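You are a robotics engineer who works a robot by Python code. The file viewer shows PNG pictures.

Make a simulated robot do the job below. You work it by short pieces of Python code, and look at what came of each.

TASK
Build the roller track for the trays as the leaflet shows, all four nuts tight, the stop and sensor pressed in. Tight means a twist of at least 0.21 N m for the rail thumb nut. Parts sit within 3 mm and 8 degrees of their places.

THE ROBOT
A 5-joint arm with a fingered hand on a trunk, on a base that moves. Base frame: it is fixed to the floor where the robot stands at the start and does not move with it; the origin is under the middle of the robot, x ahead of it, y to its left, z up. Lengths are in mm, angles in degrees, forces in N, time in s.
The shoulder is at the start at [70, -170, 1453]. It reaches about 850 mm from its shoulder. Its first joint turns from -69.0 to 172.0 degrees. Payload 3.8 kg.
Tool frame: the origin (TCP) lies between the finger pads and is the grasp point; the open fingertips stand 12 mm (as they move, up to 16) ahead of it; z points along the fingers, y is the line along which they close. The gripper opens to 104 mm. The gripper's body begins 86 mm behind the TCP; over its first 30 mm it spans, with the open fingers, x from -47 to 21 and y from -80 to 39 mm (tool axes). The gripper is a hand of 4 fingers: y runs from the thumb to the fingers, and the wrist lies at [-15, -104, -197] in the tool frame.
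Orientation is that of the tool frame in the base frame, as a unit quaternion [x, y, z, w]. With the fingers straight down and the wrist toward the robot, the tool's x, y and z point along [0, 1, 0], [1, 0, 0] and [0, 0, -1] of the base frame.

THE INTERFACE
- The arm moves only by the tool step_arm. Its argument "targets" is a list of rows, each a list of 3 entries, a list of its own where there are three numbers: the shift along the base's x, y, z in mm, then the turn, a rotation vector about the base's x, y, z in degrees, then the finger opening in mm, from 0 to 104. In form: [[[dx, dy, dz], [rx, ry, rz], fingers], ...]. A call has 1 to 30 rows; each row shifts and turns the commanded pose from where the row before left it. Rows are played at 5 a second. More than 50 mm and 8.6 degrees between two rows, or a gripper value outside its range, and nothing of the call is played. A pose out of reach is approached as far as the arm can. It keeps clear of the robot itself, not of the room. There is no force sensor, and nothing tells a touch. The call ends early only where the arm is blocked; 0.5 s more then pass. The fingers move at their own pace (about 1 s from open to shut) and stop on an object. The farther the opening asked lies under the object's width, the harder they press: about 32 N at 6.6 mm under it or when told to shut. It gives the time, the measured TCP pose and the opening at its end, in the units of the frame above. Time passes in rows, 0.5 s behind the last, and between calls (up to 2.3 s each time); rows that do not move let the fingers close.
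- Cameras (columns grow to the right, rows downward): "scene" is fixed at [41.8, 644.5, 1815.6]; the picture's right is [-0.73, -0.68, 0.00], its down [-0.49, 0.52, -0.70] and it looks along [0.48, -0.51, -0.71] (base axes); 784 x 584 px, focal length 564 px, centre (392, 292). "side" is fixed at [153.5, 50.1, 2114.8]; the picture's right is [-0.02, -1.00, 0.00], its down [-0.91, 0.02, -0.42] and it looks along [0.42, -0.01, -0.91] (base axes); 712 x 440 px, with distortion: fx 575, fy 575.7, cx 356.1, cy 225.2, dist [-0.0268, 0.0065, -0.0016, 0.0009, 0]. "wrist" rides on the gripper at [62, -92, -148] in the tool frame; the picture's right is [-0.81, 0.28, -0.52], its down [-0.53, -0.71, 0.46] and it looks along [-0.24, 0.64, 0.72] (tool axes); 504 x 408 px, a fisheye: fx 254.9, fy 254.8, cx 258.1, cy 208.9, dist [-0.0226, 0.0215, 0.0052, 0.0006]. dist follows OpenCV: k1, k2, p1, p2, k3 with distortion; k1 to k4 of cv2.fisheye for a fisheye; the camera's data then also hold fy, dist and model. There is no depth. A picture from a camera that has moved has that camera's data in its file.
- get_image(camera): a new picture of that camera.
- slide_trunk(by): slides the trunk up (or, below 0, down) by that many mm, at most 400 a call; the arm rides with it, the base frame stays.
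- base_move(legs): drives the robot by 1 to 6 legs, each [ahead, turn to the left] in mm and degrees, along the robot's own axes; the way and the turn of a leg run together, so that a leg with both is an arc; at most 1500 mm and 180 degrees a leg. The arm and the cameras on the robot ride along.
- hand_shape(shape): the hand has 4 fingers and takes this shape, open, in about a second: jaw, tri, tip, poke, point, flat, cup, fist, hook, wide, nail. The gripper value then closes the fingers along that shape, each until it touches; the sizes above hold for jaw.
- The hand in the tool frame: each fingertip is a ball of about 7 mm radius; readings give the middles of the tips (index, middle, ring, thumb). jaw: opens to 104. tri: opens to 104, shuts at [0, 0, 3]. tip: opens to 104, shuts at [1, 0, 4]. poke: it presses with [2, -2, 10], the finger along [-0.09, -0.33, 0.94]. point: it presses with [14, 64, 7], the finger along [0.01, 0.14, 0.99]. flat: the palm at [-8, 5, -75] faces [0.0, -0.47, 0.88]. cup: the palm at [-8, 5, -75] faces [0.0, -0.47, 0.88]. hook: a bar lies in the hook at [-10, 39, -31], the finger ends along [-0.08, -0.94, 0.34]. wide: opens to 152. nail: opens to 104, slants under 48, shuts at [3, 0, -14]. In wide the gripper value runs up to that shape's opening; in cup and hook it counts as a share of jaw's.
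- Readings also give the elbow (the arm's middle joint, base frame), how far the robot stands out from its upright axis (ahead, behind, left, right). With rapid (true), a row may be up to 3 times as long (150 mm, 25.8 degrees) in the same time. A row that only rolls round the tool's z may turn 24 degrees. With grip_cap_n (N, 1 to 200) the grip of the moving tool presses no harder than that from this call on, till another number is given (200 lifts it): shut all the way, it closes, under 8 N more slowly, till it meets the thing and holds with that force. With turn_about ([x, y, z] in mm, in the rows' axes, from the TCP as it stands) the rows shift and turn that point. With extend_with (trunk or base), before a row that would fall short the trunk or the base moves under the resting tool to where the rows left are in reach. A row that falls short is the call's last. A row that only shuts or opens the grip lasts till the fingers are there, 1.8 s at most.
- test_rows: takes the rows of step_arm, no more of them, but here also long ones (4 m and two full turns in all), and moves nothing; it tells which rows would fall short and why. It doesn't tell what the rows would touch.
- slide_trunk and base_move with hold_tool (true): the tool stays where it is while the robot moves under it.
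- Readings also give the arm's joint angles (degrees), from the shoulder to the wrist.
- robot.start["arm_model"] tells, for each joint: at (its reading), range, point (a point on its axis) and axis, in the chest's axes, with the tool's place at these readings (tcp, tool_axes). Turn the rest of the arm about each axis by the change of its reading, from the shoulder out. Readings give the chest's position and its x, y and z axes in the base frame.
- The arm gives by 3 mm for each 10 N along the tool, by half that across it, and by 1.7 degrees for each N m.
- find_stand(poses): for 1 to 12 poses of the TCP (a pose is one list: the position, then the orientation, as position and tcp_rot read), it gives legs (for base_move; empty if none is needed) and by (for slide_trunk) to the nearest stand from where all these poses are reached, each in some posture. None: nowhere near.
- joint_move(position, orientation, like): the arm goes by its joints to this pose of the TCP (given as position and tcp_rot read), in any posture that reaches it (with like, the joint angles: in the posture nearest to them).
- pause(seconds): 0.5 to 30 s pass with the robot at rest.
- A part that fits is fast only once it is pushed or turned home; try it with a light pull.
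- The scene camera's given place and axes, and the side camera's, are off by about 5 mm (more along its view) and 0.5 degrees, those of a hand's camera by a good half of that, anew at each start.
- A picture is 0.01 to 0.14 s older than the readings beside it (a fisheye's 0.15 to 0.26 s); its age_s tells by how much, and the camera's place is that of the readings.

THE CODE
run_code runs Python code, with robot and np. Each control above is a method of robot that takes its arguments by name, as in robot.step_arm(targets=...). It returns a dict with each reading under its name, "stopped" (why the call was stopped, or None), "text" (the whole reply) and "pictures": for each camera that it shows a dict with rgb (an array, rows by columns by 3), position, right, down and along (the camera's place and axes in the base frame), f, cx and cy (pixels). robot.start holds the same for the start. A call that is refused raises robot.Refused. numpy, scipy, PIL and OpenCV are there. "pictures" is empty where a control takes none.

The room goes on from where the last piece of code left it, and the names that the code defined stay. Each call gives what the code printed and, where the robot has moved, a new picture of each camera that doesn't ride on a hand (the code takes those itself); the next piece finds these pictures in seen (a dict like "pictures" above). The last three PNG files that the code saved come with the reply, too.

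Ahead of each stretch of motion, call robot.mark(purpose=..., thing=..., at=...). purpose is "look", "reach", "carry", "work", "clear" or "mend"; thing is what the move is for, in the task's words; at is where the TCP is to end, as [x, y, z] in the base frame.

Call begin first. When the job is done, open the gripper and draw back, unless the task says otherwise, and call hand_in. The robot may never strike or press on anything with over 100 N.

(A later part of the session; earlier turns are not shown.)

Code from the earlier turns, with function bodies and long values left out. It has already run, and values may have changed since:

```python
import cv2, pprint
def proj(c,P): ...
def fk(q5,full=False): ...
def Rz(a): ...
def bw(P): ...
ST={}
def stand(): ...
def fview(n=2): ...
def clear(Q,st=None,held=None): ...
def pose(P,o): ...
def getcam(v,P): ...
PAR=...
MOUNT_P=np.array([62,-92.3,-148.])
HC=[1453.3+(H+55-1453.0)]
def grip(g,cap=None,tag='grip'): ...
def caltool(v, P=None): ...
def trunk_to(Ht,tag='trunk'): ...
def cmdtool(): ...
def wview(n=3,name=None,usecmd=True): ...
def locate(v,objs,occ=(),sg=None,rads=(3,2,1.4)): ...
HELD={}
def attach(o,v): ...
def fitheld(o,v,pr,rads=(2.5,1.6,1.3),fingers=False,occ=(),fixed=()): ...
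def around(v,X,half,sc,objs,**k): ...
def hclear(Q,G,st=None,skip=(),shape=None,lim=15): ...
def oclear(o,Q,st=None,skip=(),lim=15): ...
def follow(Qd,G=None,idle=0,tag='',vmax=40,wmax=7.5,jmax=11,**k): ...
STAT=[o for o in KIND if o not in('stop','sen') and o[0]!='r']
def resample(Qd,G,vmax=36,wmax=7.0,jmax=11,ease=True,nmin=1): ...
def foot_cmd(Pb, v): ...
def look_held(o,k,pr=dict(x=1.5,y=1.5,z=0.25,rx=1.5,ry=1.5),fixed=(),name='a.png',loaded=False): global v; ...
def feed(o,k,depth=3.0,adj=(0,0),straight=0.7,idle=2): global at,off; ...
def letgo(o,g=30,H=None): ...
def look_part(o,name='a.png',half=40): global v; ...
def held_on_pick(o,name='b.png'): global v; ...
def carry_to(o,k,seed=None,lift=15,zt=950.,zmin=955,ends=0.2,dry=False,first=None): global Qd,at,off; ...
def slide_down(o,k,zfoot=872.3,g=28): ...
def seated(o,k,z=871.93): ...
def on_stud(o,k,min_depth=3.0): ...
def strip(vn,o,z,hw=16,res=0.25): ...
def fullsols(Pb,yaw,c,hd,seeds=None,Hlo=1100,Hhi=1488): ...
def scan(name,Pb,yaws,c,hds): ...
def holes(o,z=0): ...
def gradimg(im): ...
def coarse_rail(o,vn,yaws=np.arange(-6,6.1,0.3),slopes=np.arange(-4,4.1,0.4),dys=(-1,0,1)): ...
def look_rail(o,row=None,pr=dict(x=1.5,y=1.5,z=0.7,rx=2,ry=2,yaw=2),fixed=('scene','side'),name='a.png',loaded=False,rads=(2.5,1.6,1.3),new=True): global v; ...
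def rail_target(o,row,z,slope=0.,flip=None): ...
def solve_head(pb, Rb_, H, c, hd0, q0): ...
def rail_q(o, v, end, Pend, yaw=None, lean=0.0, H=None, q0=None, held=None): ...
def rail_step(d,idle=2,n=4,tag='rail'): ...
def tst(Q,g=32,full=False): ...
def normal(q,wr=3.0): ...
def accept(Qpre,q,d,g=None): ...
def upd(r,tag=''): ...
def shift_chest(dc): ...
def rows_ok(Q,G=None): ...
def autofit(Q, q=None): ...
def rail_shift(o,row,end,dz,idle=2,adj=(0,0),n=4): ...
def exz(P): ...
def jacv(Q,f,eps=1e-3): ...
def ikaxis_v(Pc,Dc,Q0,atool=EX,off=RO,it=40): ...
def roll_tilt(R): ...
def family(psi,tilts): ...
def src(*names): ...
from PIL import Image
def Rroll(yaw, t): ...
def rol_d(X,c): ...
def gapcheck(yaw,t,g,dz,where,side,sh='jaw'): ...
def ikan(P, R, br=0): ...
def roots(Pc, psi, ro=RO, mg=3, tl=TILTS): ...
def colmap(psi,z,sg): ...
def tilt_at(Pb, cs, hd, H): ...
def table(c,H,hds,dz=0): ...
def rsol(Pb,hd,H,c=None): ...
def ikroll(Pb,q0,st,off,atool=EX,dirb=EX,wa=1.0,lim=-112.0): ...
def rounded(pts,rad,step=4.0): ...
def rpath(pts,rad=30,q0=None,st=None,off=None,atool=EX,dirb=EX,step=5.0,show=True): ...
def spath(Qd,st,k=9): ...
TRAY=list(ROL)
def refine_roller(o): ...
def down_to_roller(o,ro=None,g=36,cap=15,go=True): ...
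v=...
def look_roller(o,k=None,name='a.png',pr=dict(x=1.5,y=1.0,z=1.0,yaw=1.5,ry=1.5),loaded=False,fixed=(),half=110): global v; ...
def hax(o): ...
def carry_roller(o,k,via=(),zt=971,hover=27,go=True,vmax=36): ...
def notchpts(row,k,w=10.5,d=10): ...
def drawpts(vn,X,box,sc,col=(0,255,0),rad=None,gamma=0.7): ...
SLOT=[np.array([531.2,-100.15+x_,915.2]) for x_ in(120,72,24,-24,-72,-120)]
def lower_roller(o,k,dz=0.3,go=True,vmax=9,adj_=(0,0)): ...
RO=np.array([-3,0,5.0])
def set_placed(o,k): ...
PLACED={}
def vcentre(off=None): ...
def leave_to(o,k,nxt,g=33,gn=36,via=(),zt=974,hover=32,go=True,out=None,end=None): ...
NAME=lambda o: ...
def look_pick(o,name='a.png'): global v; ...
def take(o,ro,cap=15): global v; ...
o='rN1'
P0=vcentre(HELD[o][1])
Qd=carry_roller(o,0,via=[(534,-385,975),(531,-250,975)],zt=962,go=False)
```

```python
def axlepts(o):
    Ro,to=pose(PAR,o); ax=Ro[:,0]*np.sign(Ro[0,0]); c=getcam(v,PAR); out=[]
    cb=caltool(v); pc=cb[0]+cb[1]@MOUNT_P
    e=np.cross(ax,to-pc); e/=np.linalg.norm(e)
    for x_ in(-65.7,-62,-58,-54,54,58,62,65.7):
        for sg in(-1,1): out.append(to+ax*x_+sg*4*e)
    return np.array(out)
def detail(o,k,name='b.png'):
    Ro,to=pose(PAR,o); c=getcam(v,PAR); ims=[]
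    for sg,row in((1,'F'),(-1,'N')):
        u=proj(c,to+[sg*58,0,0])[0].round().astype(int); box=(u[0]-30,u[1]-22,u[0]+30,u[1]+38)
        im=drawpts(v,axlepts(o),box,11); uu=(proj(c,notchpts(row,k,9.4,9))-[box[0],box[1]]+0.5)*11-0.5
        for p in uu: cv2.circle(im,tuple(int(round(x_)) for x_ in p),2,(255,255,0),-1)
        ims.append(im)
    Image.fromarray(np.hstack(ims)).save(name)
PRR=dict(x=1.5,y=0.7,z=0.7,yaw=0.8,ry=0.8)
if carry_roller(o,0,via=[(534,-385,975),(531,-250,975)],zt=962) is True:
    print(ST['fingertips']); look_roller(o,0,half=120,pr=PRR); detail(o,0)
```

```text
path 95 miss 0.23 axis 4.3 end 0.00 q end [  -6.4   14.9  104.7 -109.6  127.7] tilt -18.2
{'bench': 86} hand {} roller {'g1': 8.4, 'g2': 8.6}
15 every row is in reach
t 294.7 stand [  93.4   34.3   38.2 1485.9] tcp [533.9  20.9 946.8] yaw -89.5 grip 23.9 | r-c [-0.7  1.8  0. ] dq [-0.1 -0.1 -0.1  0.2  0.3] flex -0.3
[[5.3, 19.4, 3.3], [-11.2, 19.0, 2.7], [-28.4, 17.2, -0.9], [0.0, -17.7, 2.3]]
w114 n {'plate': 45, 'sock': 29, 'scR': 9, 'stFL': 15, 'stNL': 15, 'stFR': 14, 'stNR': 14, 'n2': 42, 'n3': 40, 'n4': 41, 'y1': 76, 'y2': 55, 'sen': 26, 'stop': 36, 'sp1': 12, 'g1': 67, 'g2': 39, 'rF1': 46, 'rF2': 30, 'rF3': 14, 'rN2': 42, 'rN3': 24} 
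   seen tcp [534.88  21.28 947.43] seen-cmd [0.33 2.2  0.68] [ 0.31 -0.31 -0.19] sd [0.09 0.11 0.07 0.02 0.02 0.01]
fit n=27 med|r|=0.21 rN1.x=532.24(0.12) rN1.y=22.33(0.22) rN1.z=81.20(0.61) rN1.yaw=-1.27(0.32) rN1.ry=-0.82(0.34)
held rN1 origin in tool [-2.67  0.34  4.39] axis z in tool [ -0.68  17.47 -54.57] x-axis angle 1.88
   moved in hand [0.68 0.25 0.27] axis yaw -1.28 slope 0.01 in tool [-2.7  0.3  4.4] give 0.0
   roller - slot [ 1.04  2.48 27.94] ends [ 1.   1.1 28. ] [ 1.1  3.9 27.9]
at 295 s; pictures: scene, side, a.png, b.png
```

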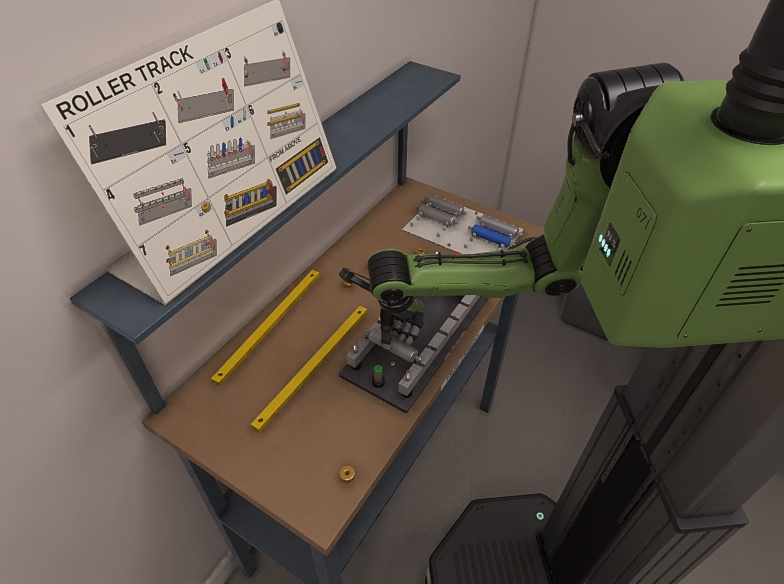

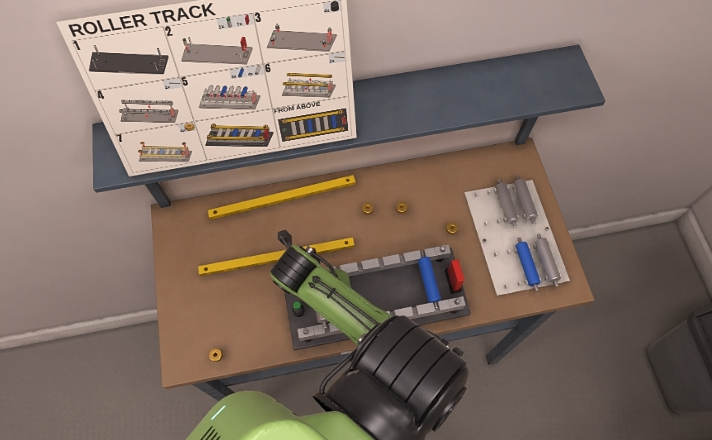

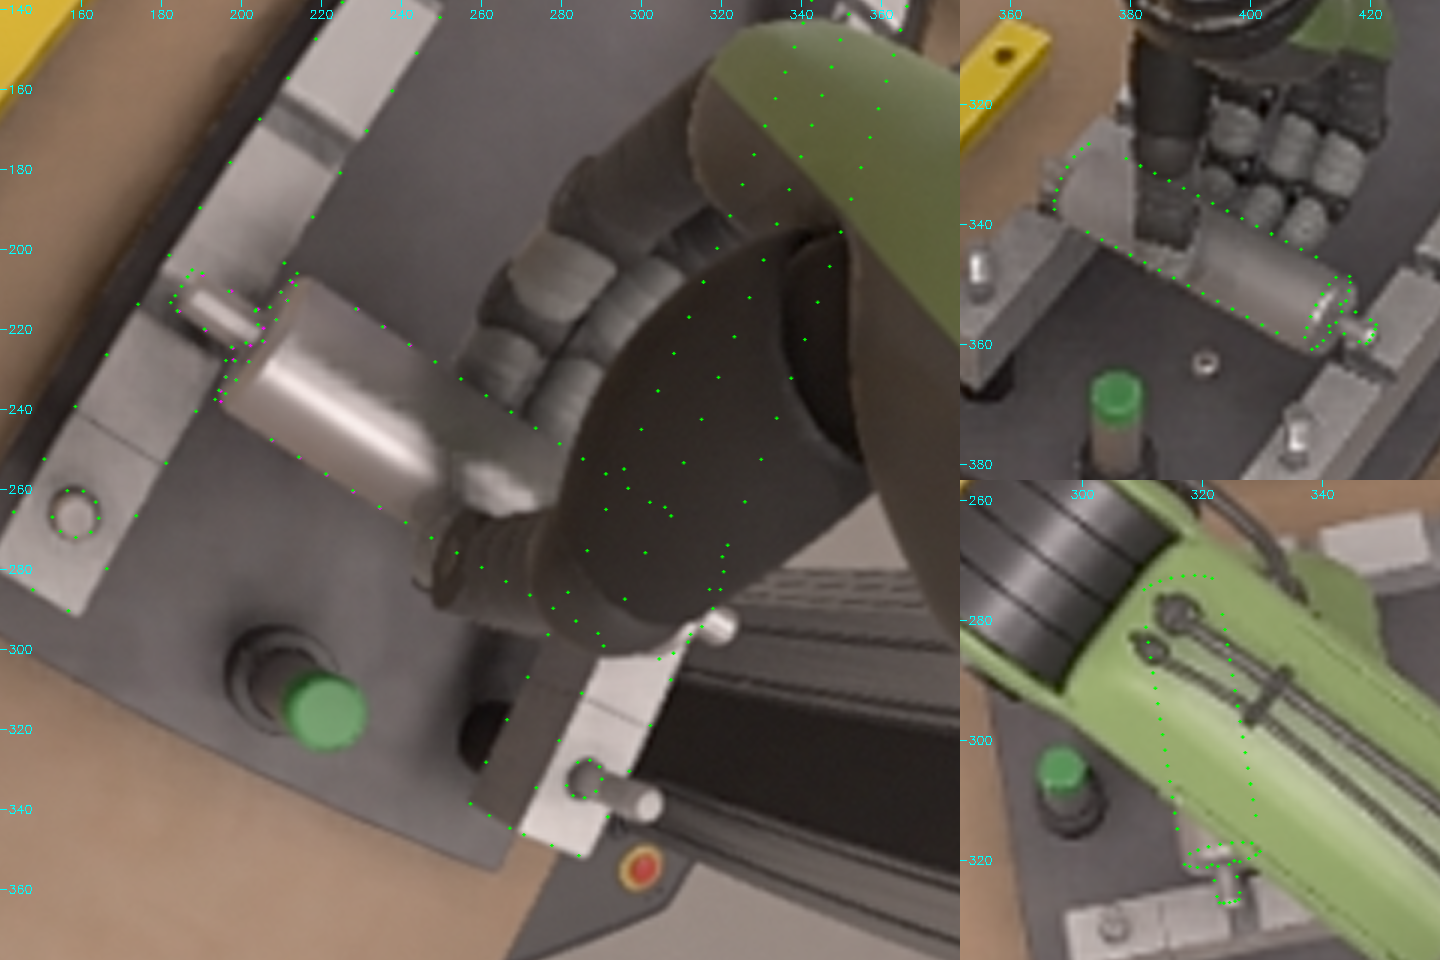

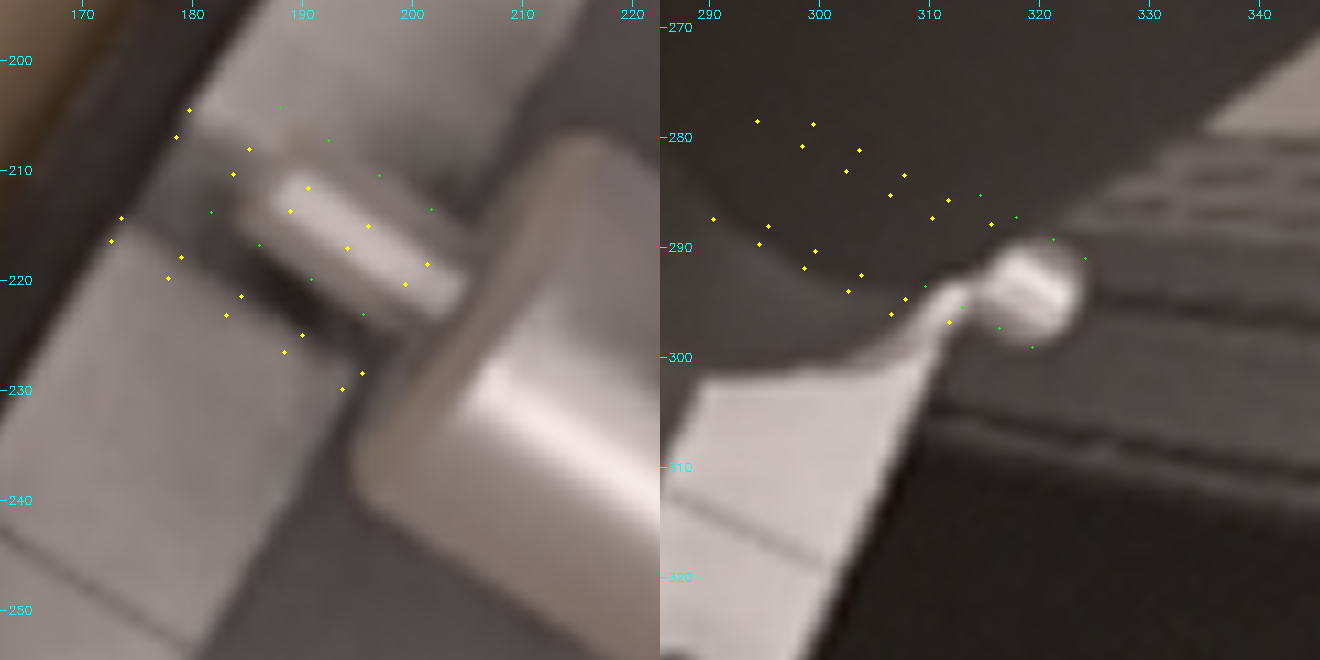

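```python
if lower_roller(o,0,adj_=(0,0.4)) is True:
    print(ST['fingertips']); look_roller(o,0,half=96,pr=PRR); detail(o,0)
```

```text
path 28 miss 0.00 axis 0.0 end 0.00 q end [  -7.2   14.5   99.9 -103.4  127. ] tilt -19.1
{}
5 every row is in reach
t 295.9 stand [  93.2   34.5   38.2 1485.9] tcp [533.5  18.3 921.4] yaw -88.5 grip 23.9 | r-c [-0.1  1.3  2.3] dq [-0.1 -0.1  0.2  0.2  0.5] flex 0.1
[[5.6, 19.4, 2.9], [-10.4, 19.6, 2.5], [-27.8, 16.8, -0.2], [0.0, -17.7, 2.3]]
w115 n {'plate': 44, 'sock': 29, 'scR': 10, 'stFL': 11, 'stNL': 14, 'stFR': 13, 'stNR': 15, 'n2': 39, 'n3': 40, 'n4': 38, 'y1': 81, 'y2': 49, 'sen': 28, 'stop': 31, 'sp1': 12, 'g1': 66, 'g2': 45, 'rF1': 48, 'rF2': 6, 'rN2': 37, 'rN3': 28} 
   seen tcp [534.56  18.89 921.21] seen-cmd [1.   1.87 2.12] [ 0.21 -0.47 -0.33] sd [0.08 0.1  0.06 0.02 0.02 0.01]
fit n=31 med|r|=0.21 rN1.x=532.57(0.10) rN1.y=19.84(0.21) rN1.z=55.39(0.59) rN1.yaw=0.21(0.33) rN1.ry=0.21(0.34)
held rN1 origin in tool [-2.02  0.33  3.97] axis z in tool [ -0.1   17.48 -54.57] x-axis angle 1.33
   moved in hand [ 0.65 -0.11  0.41] axis yaw 0.23 slope -0.06 in tool [-2.   0.3  4. ] give 2.3
   roller - slot [ 1.37 -0.01  2.13] ends [1.4 0.2 2.1] [ 1.4 -0.3  2.2]
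at 296 s; pictures: scene, side, a.png, b.png
```

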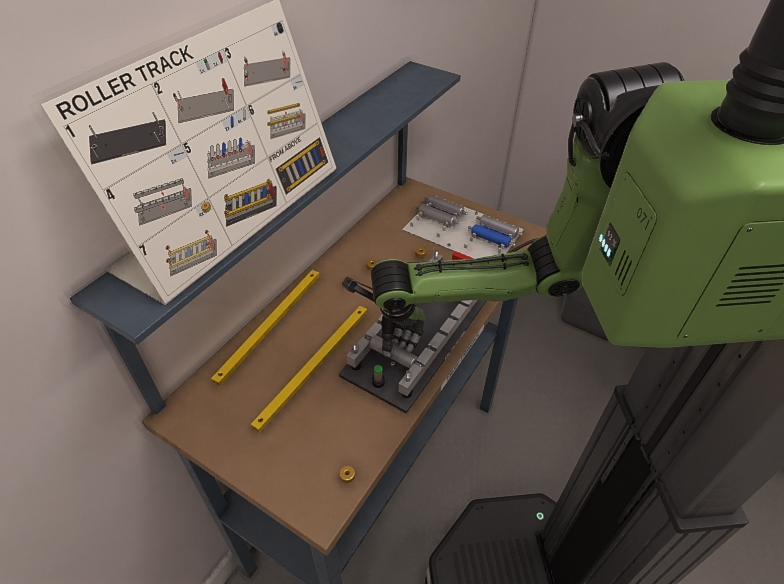

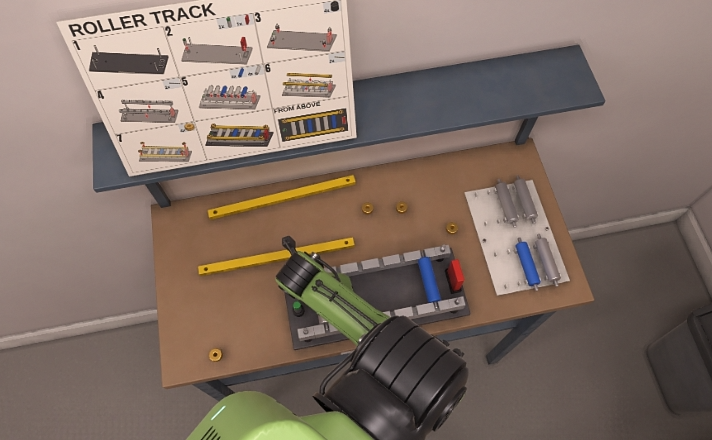

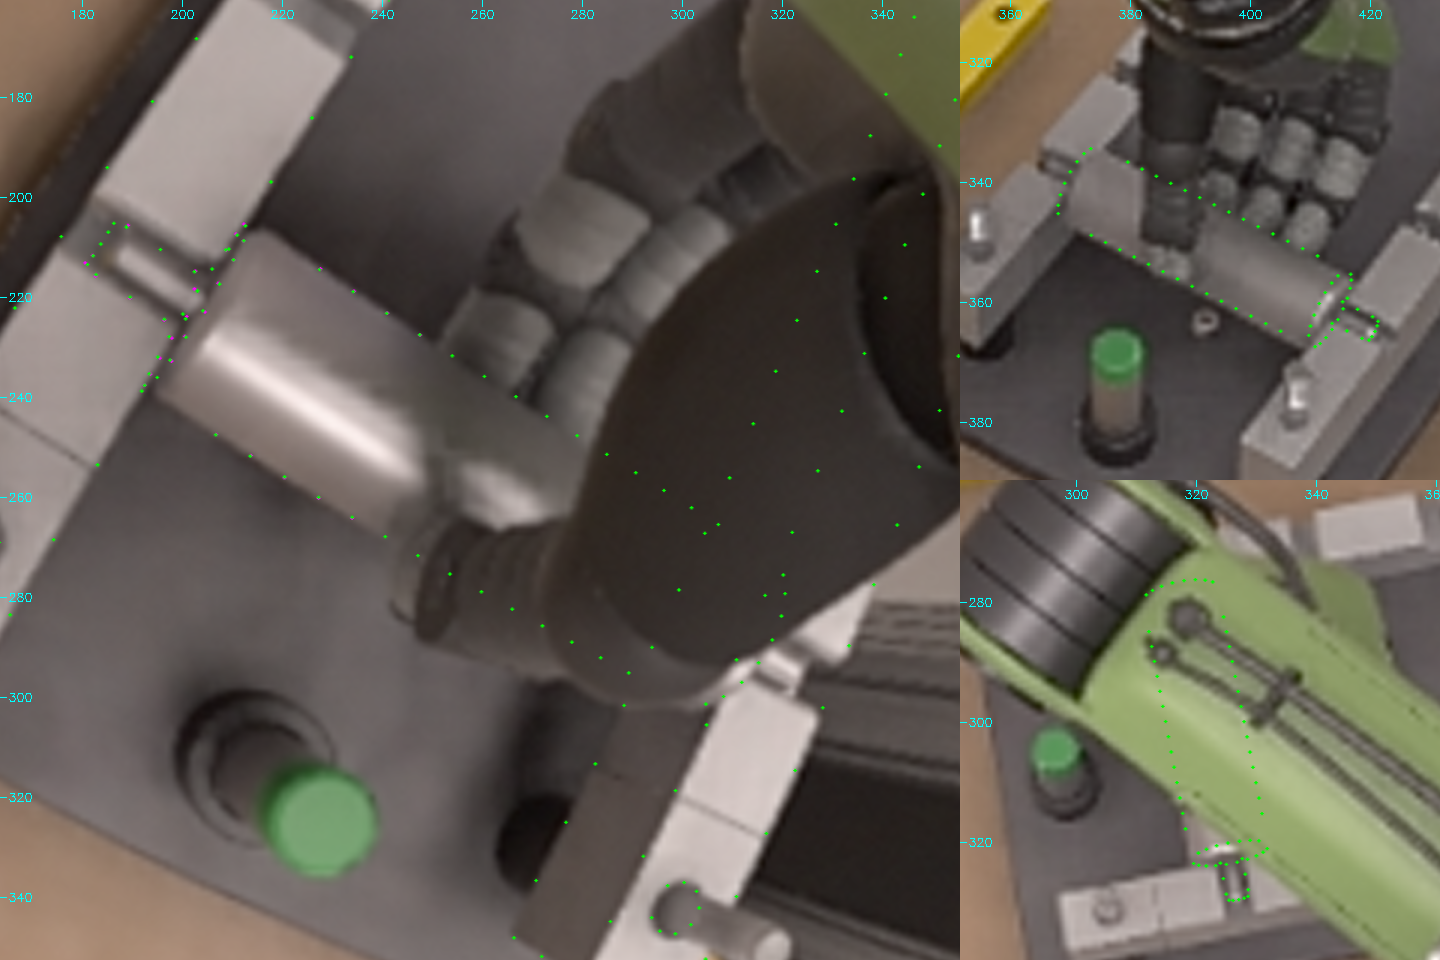

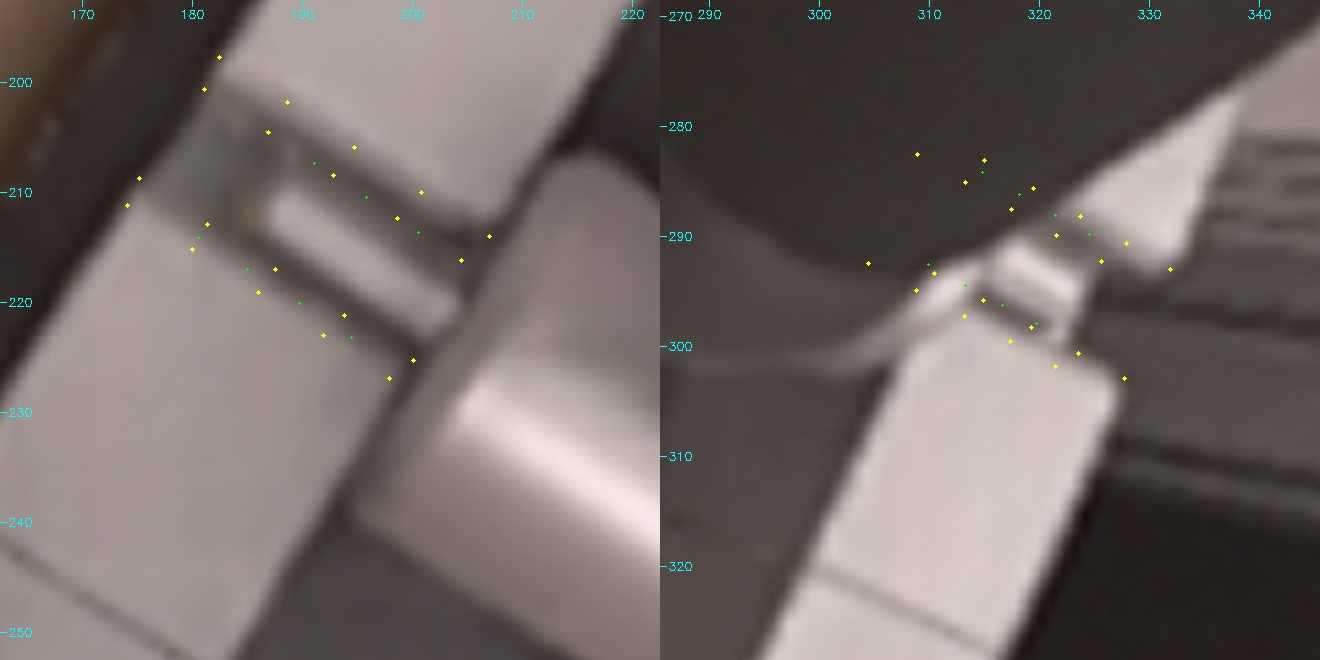

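```python
def to_far(o,k,nxt,H,g=38,via=((531,-300,980),)):
    T_=pose(PAR,nxt)[1]; dH=HC[0]-H-0.6; mid=np.array([622,T_[1]+10,924+dH])
    q_=rpath([np.r_[vcentre()[:2],962]]+list(via)+[mid],rad=30,show=False)[-1]; st2=stand()-[0,0,0,dH]
    Q2=rpath([T_+[-25,2,42],T_+[0,0,32]],q0=q_,st=st2); print('after trunk',clear(Q2,st2),hclear(Q2,36,st2,lim=20))
    if leave_to(o,k,nxt,g=g,via=via,zt=962,end=mid) is True:
        STAT.append(o); trunk_to(H+0.6)
        Qd=rpath([T_+[-25,2,42],T_+[0,0,32]]); Q,G=resample(Qd,np.full(len(Qd),36.),vmax=30); ok=rows_ok(Q,G); print(ok)
        if not ok.startswith('every'): return Qd
        follow(Qd,36,idle=2,tag='hover',vmax=30); return True
T_=pose(PAR,'rF2')[1]
Qd=leave_to('rN1',0,'rF2',g=38,via=((531,-300,980),),zt=962,end=[622,T_[1]+10,924+78],go=False); spath(Qd,stand())
```

```text
path 107 miss 0.27 axis 4.9 end 0.00 q end [-21.7  53.2  68.1 -91.9 127.1] tilt 31.9
{'shelf': 69, 'bench': 67} first {'rN1': 3.4} rest {}
16 every row is in reach
   [533.  17. 919.] z axis [-0.01  0.33 -0.95] yaw -88 [  -7.   14.  100. -103.  127.]
   [533.  -8. 968.] z axis [ 0.04  0.27 -0.96] yaw -88 [ -10.   18.  111. -112.  129.]
   [533. -72. 972.] z axis [ 0.06  0.15 -0.99] yaw -87 [ -15.   25.  113. -112.  131.]
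   [ 533. -137.  976.] z axis [ 0.07  0.   -1.  ] yaw -87 [ -20.   31.  112. -112.  132.]
   [ 534. -207.  980.] z axis [ 0.05 -0.16 -0.99] yaw -88 [ -25.   38.  108. -112.  134.]
   [ 536. -271.  984.] z axis [ 0.02 -0.31 -0.95] yaw -89 [ -27.   42.  102. -112.  134.]
   [ 556. -333.  990.] z axis [-0.   -0.43 -0.9 ] yaw -90 [ -28.   46.   93. -109.  134.]
   [ 589. -388.  998.] z axis [ 0.   -0.49 -0.87] yaw -90 [ -26.   50.   82. -102.  131.]
   [ 625. -448. 1006.] z axis [-0.   -0.53 -0.85] yaw -90 [-22.  53.  68. -92. 127.]
at 296 s; pictures: scene, side
```

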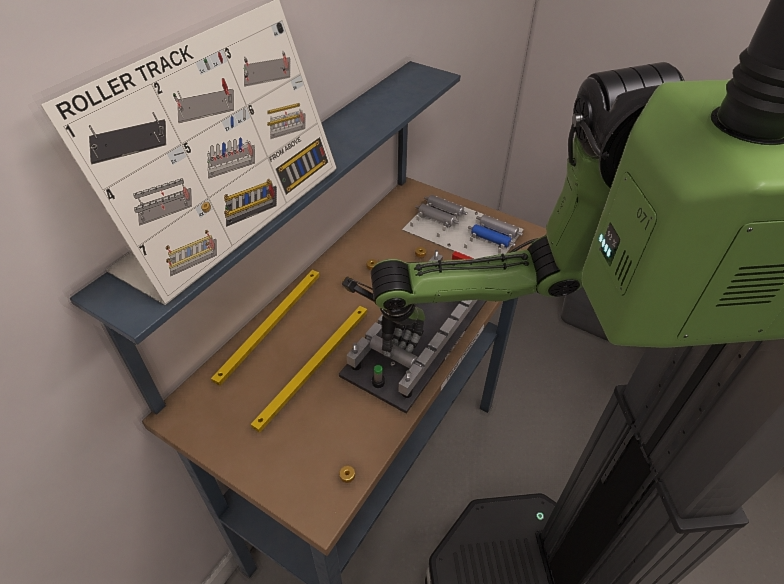

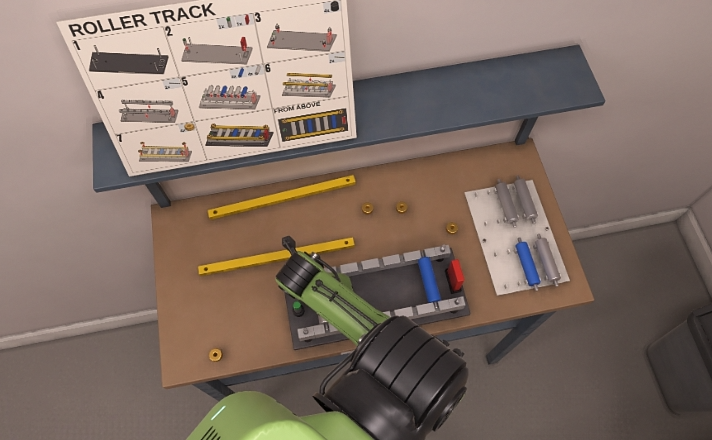

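```python
for nxt,H in(('rF2',1408),('rF2',1414),('rF3',1372),('rF3',1378)):
    T_=pose(PAR,nxt)[1]; st2=np.r_[stand()[:3],H]
    for dz in(0,26,32):
        q,e1,e2=ikroll(T_+[0,0,dz],[0,50,45,-75,112],st2,RO); print(nxt,H,dz,q.round(0),'tilt %.1f'%-roll_tilt(Rz(st2[2])@fk(q)[1]),round(e1,1),round(e2,1),clear(q,st2),clear(q,stand()))
```

```text
rF2 1408 0 [  7.  50.  29. -63. 109.] tilt 16.7 0.0 0.0 {'shelf': 81, 'bench': 50} {'shelf': 13}
rF2 1408 26 [  0.  52.  40. -72. 112.] tilt 21.2 0.0 0.0 {'shelf': 72, 'bench': 77} {'shelf': 3}
rF2 1408 32 [ -1.  52.  42. -74. 113.] tilt 22.0 0.0 0.0 {'shelf': 68, 'bench': 83} {'shelf': 1}
rF2 1414 0 [  9.  50.  25. -61. 108.] tilt 15.4 0.0 0.0 {'shelf': 77, 'bench': 50} {'shelf': 15}
rF2 1414 26 [  2.  51.  38. -71. 112.] tilt 20.2 0.0 0.0 {'shelf': 69, 'bench': 77} {'shelf': 6}
rF2 1414 32 [  0.  52.  40. -72. 112.] tilt 21.2 0.0 0.0 {'shelf': 66, 'bench': 83} {'shelf': 3}
rF3 1372 0 [  6.  54.  26. -61. 107.] tilt 20.6 0.0 0.0 {'shelf': 89, 'bench': 51} {'shelf': -4}
rF3 1372 26 [ -2.  56.  38. -70. 111.] tilt 25.7 0.0 0.0 {'shelf': 85, 'bench': 77} {'shelf': -10}
rF3 1372 32 [ -3.  56.  40. -72. 112.] tilt 26.7 0.0 0.0 {'shelf': 82, 'bench': 83} {'shelf': -11}
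rF3 1378 0 [  9.  54.  21. -58. 106.] tilt 18.9 0.0 0.0 {'shelf': 84, 'bench': 50} {'shelf': -3}
rF3 1378 26 [ -0.  55.  36. -68. 111.] tilt 24.6 0.0 0.0 {'shelf': 81, 'bench': 77} {'shelf': -8}
rF3 1378 32 [ -2.  56.  38. -70. 111.] tilt 25.7 0.0 0.0 {'shelf': 79, 'bench': 83} {'shelf': -10}
at 296 s; pictures: none, as the robot has not moved
```

```python
res=to_far('rN1',0,'rF2',1409)
if res is True:
    print(look_pick('rF2'))
    Image.fromarray(np.hstack([around('scene_now',SLOT[0],50,7,['rN1'],meas=False),around('side_now',SLOT[0],50,7,['rN1'],meas=False)])).save('b.png')
```

```text
path 16 miss 0.00 axis 0.0 end 0.00 q end [ -0.5  52.2  42.1 -73.8 112.6] tilt 21.9
after trunk {'shelf': 68, 'bench': 83} {'rF2': 12.4}
path 107 miss 0.27 axis 4.9 end 0.00 q end [-21.6  53.1  67.9 -91.6 127.1] tilt 31.7
{'shelf': 69, 'bench': 67} first {'rN1': 3.4} rest {}
16 every row is in reach
t 297.1 stand [  93.2   34.5   38.2 1485.9] tcp [532.5  17.4 919.9] yaw -88.6 grip 37.9 | r-c [-1.1  0.4  0.8] dq [-0.  -0.1 -0.2  0.4  0.5] flex -0.0
tips [[6.3, 25.7, 3.9], [-10.9, 25.2, 4.0], [-27.7, 25.8, 0.5], [-0.4, -27.0, 2.9]]
t 300.8 stand [  93.2   34.5   38.2 1485.9] tcp [ 622.9 -446.1 1007.1] yaw -90.0 grip 36.6 | r-c [-2.1  2.2  1.9] dq [-0.5  0.   0.7 -0.3  0.6] flex 0.0
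t 302.2 stand [  93.3   34.5   38.2 1409. ] tcp [ 623.6 -446.4  929.2] yaw -90.2 grip 36.6 | r-c [-1.4  1.9  0.9] dq [-0.7  0.1  1.  -0.6  0.8] flex -0.0
path 16 miss 0.00 axis 0.0 end 0.00 q end [ -0.5  52.2  42.1 -73.8 112.6] tilt 21.9
every row is in reach
t 304.4 stand [  93.3   34.5   38.2 1409. ] tcp [ 698.9 -458.1  915.1] yaw -90.2 grip 36.6 | r-c [-0.4  0.9  0.7] dq [-0.6  0.1  1.  -0.6  0.6] flex 0.0
w116 n {'rF2': 40, 'rF3': 26, 'rN2': 61, 'rN3': 23} 
   seen tcp [ 699.96 -459.1   913.47] seen-cmd [ 0.65 -0.04 -0.96] [-0.03 -0.12 -0.08] sd [0.28 0.24 0.22 0.06 0.06 0.03]
fit n=39 med|r|=0.19 rF2.x=696.47(0.11) rF2.y=-461.06(0.13) rF2.yaw=-0.40(0.20)
rF2 moved [ 0.15 -0.14  0.  ] yaw -0.40 39
True
at 304 s; pictures: scene, side, a.png, b.png
```

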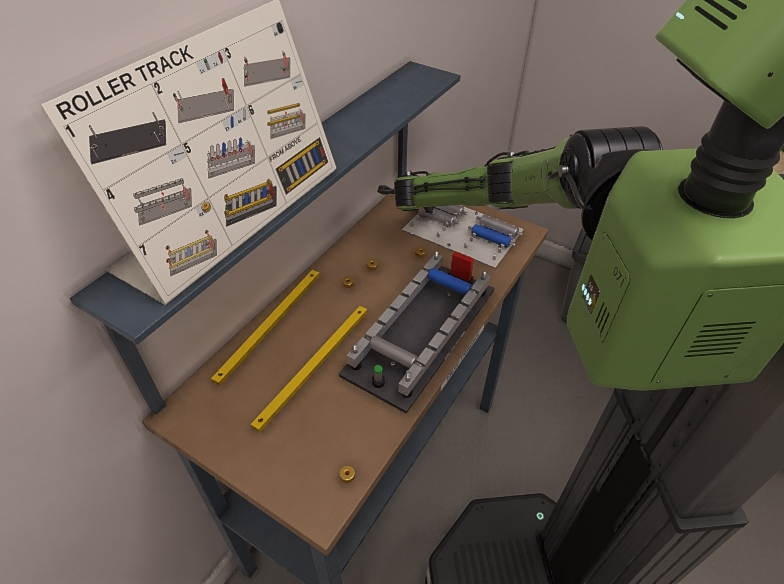

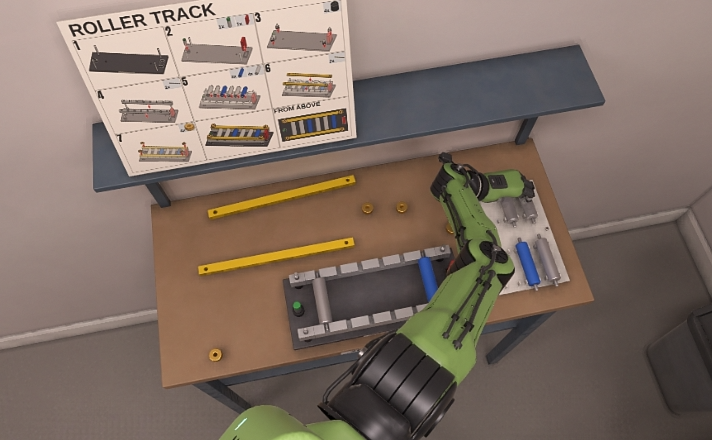

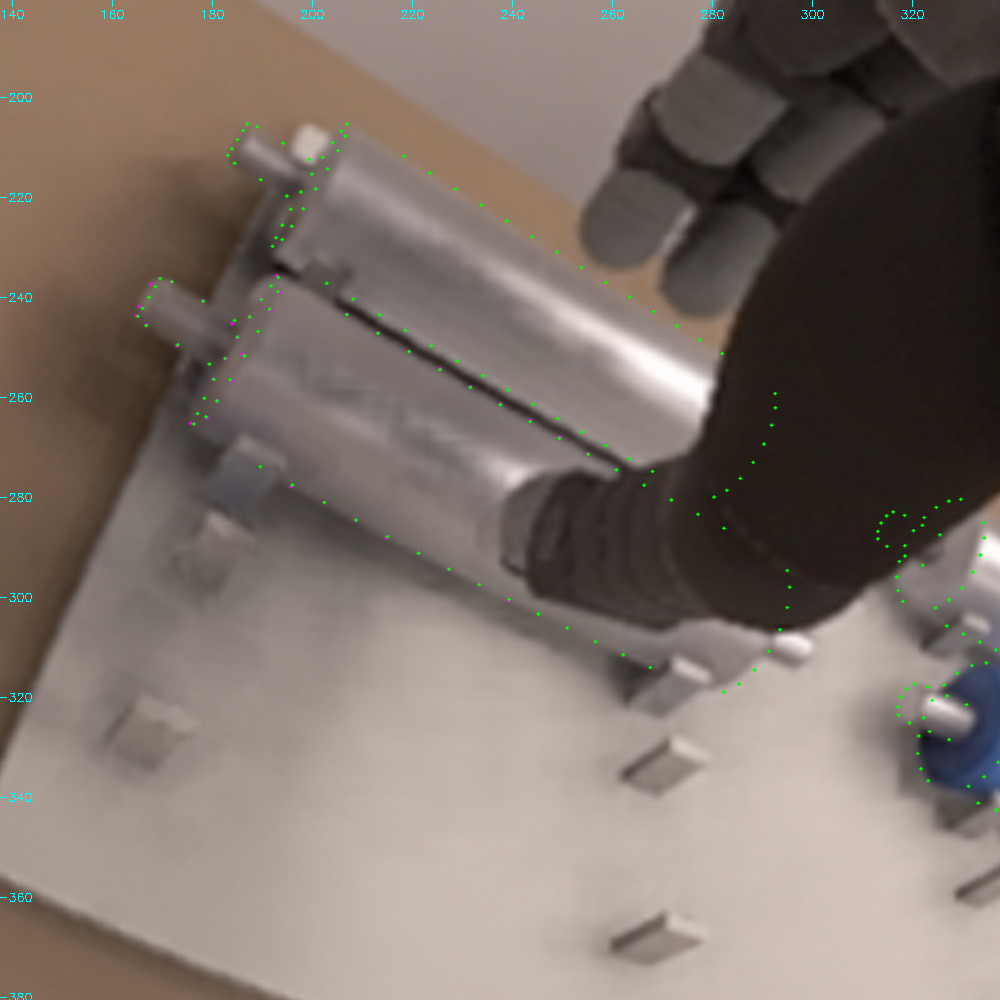

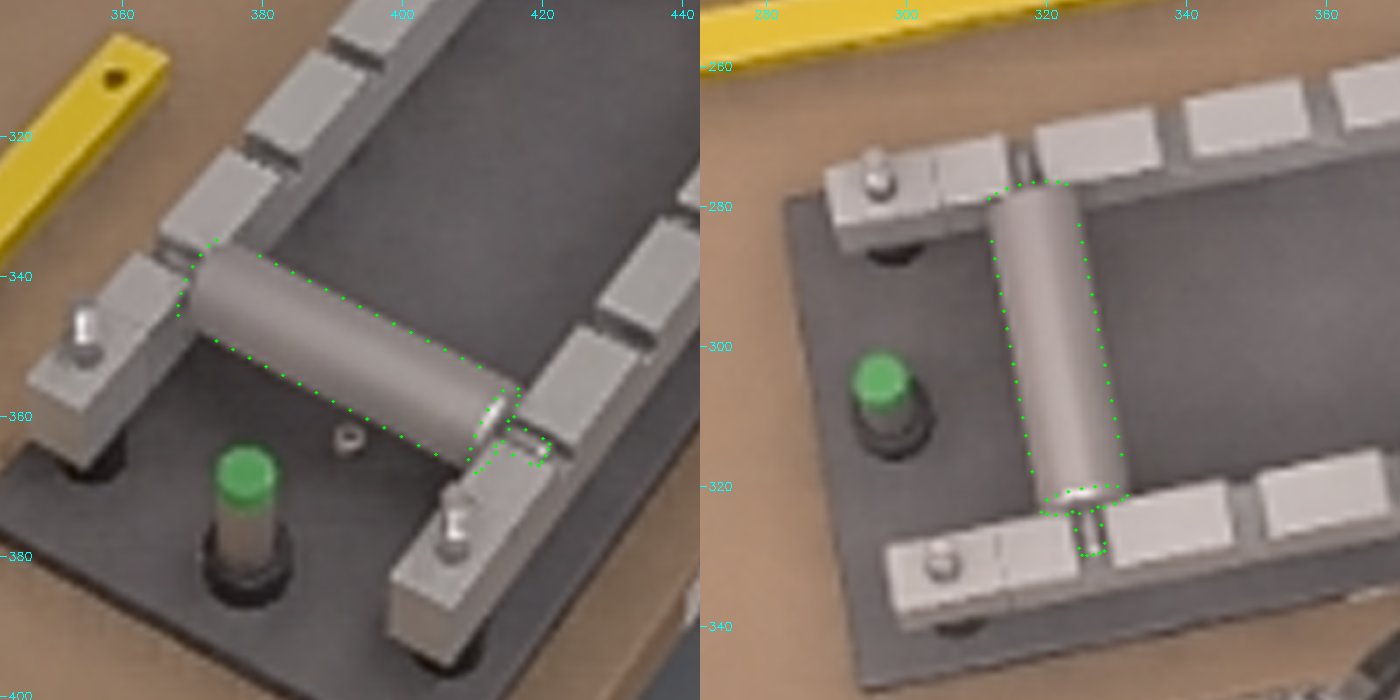

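```python
take('rF2',[-3,0,4.8])
o='rF2'; P0=vcentre(HELD[o][1])
Qd=rpath([P0+[0,0,36],np.r_[630,-425,922]],rad=18,off=HELD[o][1],atool=hax(o),step=3); print(clear(Qd[-1],stand()+[0,0,0,77]),oclear(o,Qd[8:],lim=20),hclear(Qd[8:],24,skip=(o,),lim=20))
```

```text
path 11 miss 0.00 axis 0.0 end 0.00 q end [  7.2  50.1  28.4 -63.4 108.8] tilt 16.6
{'rF2': 2.9, 'rF3': 4.1, 'bench': 1.9}
5 every row is in reach
t 306.2 stand [  93.3   34.5   38.2 1409. ] tcp [ 699.4 -459.4  883.9] yaw -90.4 grip 29.4 | r-c [0.6 0.2 0.6] dq [-0.8  0.   1.2 -0.6  0.8] flex -0.2
t 307.4 stand [  93.3   34.5   38.2 1409. ] tcp [ 698.7 -459.8  885.1] yaw -90.2 grip 19.6 | r-c [-0.1 -0.1  1.8] dq [-0.8  0.   1.2 -0.5  0.6] flex 0.2
tips [[6.6, 16.5, 4.1], [-11.4, 17.3, 4.5], [-28.6, 15.9, 0.3], [0.0, -19.8, 3.2]]
t 307.7 stand [  93.3   34.5   38.2 1409. ] tcp [ 698.8 -459.8  885.1] yaw -90.2 grip 19.3 | r-c [-0.  -0.2  1.8] dq [-0.8  0.1  1.2 -0.5  0.6] flex 0.1
tips [[6.6, 16.5, 4.1], [-11.4, 17.3, 4.5], [-28.6, 15.9, 0.3], [0.0, -19.8, 3.2]]
w117 n {'rF3': 19, 'rN2': 47, 'rN3': 6} 
   seen tcp [ 699.08 -461.84  882.9 ] seen-cmd [ 0.24 -2.17 -0.44] [-0.09 -0.16 -0.06] sd [0.28 0.29 0.25 0.07 0.07 0.04]
fit n=31 med|r|=0.29 rF2.x=695.78(0.10) rF2.y=-461.29(0.35) rF2.z=15.86(0.28) rF2.yaw=-0.67(0.31) rF2.ry=-0.03(0.23)
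held rF2 origin in tool [-3.31 -1.97  4.73] axis z in tool [  0.02  16.42 -54.9 ] x-axis angle 0.27
path 35 miss 0.00 axis 0.0 end 0.00 q end [-19.5  52.3  70.  -93.7 125.7] tilt 29.8
{'shelf': 63} {} {}
at 308 s; pictures: scene, side, a.png
```

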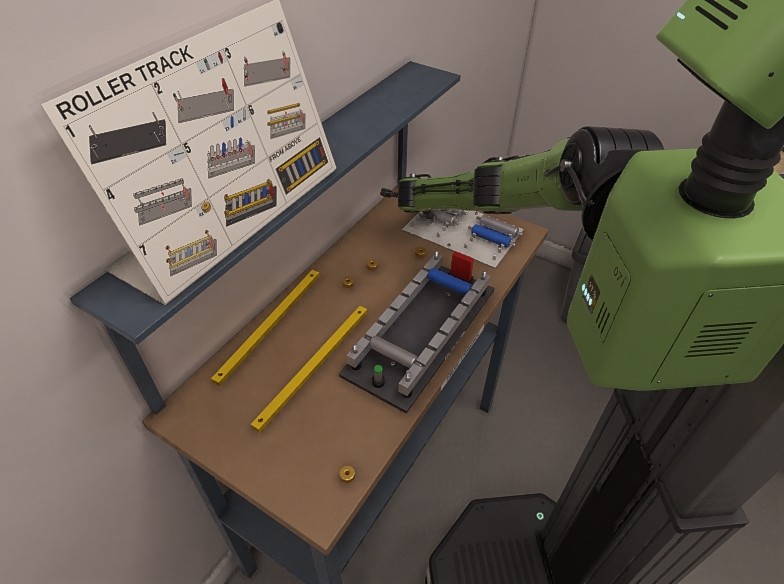

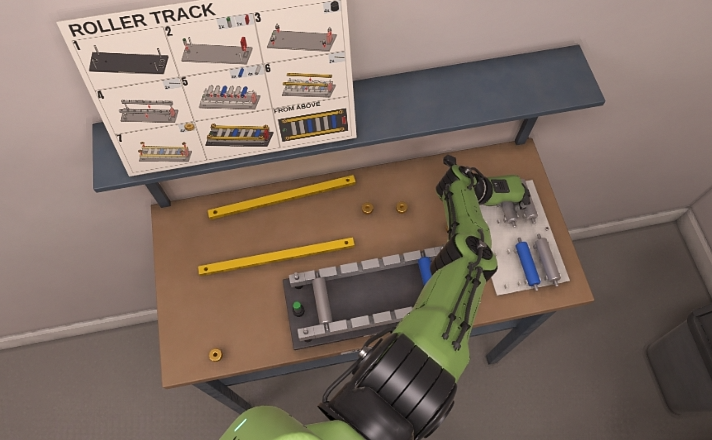

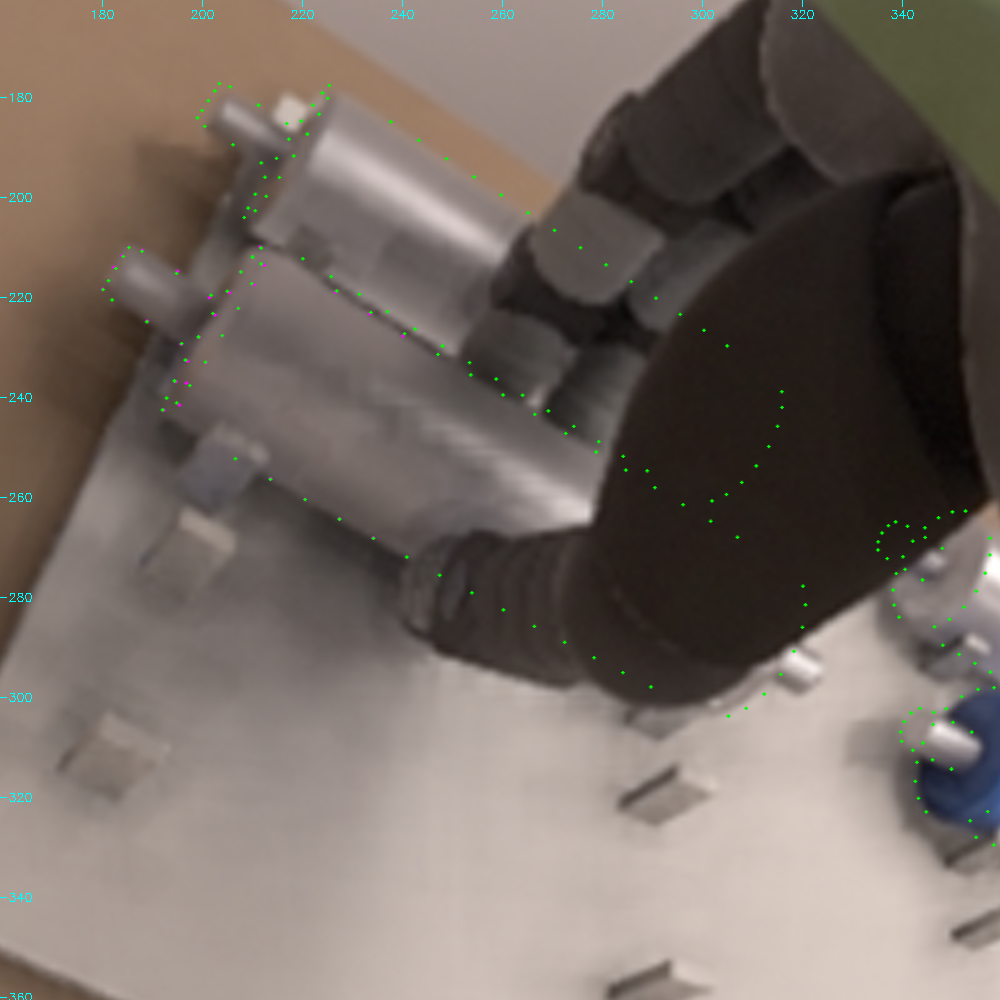

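```python
def from_far(o,k):
    robot.mark(purpose='carry',thing=NAME(o),at=bw(SLOT[k]+[3,0,5]).round(0).tolist())
    P0=vcentre(HELD[o][1]); dH=1486.5-HC[0]
    Qd=rpath([P0+[0,0,36],np.r_[630,P0[1]+35,922]],rad=18,off=HELD[o][1],atool=hax(o),step=3); c_=clear(Qd[-1],stand()+[0,0,0,dH]); print(c_); assert c_.get('shelf',99)>25
    follow(Qd,0,tag='lift',vmax=24); print(ST['fingertips']); t_=np.array(ST['fingertips']); assert t_[0,1]-t_[3,1]>33
    trunk_to(1486.5)
    return carry_roller(o,k,via=[(531,-290,977)],zt=962)
if from_far(o,1) is True:
    print(ST['fingertips']); look_roller(o,1,half=120,pr=PRR); detail(o,1)
```

```text
path 35 miss 0.00 axis 0.0 end 0.00 q end [-19.5  52.3  70.2 -93.8 125.7] tilt 29.8
{'shelf': 63}
t 310.2 stand [  93.3   34.5   38.2 1409. ] tcp [ 633.7 -422.6  928.8] yaw -89.7 grip 18.3 | r-c [0.4 0.9 1.7] dq [-0.1 -0.1  0.   0.6  0.6] flex -0.1
[[6.6, 16.5, 4.1], [-10.1, 16.3, 4.0], [-28.1, 14.5, 0.7], [0.0, -19.8, 3.2]]
t 311.7 stand [  93.2   34.4   38.2 1485.9] tcp [ 632.4 -422.6 1005.2] yaw -89.7 grip 18.6 | r-c [-0.9  0.8  1.2] dq [-0.4  0.1  0.6 -0.1  0.7] flex -0.0
path 88 miss 0.23 axis 4.2 end 0.00 q end [  -9.4   19.5  105.1 -111.1  128.6] tilt -12.2
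{'shelf': 63} hand {} roller {'g1': 8.8, 'g2': 9.0}
14 every row is in reach
t 315.1 stand [  93.2   34.3   38.2 1485.9] tcp [534.8 -30.9 947.4] yaw -89.9 grip 18.6 | r-c [0.3 0.1 1. ] dq [ 0.   0.   0.1 -0.1  0.2] flex -0.0
[[6.6, 16.5, 4.1], [-10.1, 16.3, 4.0], [-27.5, 13.0, 0.6], [-0.6, -20.0, 3.2]]
w118 n {'plate': 41, 'sock': 26, 'scR': 7, 'stFL': 13, 'stNL': 15, 'stFR': 15, 'stNR': 15, 'n2': 36, 'n3': 41, 'n4': 34, 'y1': 49, 'y2': 30, 'sen': 27, 'stop': 35, 'sp1': 11, 'g1': 65, 'g2': 32, 'rF1': 39, 'rN1': 41, 'rF3': 46, 'rN2': 63, 'rN3': 25} 
   seen tcp [536.44 -29.23 947.94] seen-cmd [1.92 1.84 1.53] [ 0.14 -0.43 -0.08] sd [0.09 0.1  0.06 0.02 0.02 0.01]
fit n=29 med|r|=0.34 rF2.x=533.52(0.10) rF2.y=-26.77(0.28) rF2.z=81.72(0.63) rF2.yaw=-0.57(0.37) rF2.ry=1.05(0.35)
held rF2 origin in tool [-2.95 -1.49  4.68] axis z in tool [  1.43  16.43 -54.88] x-axis angle 0.72
   moved in hand [ 0.36 -0.48 -0.05] axis yaw -0.24 slope -1.28 in tool [-2.9 -1.5  4.7] give 1.0
   roller - slot [ 2.32  1.38 28.46] ends [ 2.3  1.1 27.1] [ 2.3  1.6 29.8]
at 315 s; pictures: scene, side, a.png, b.png
```

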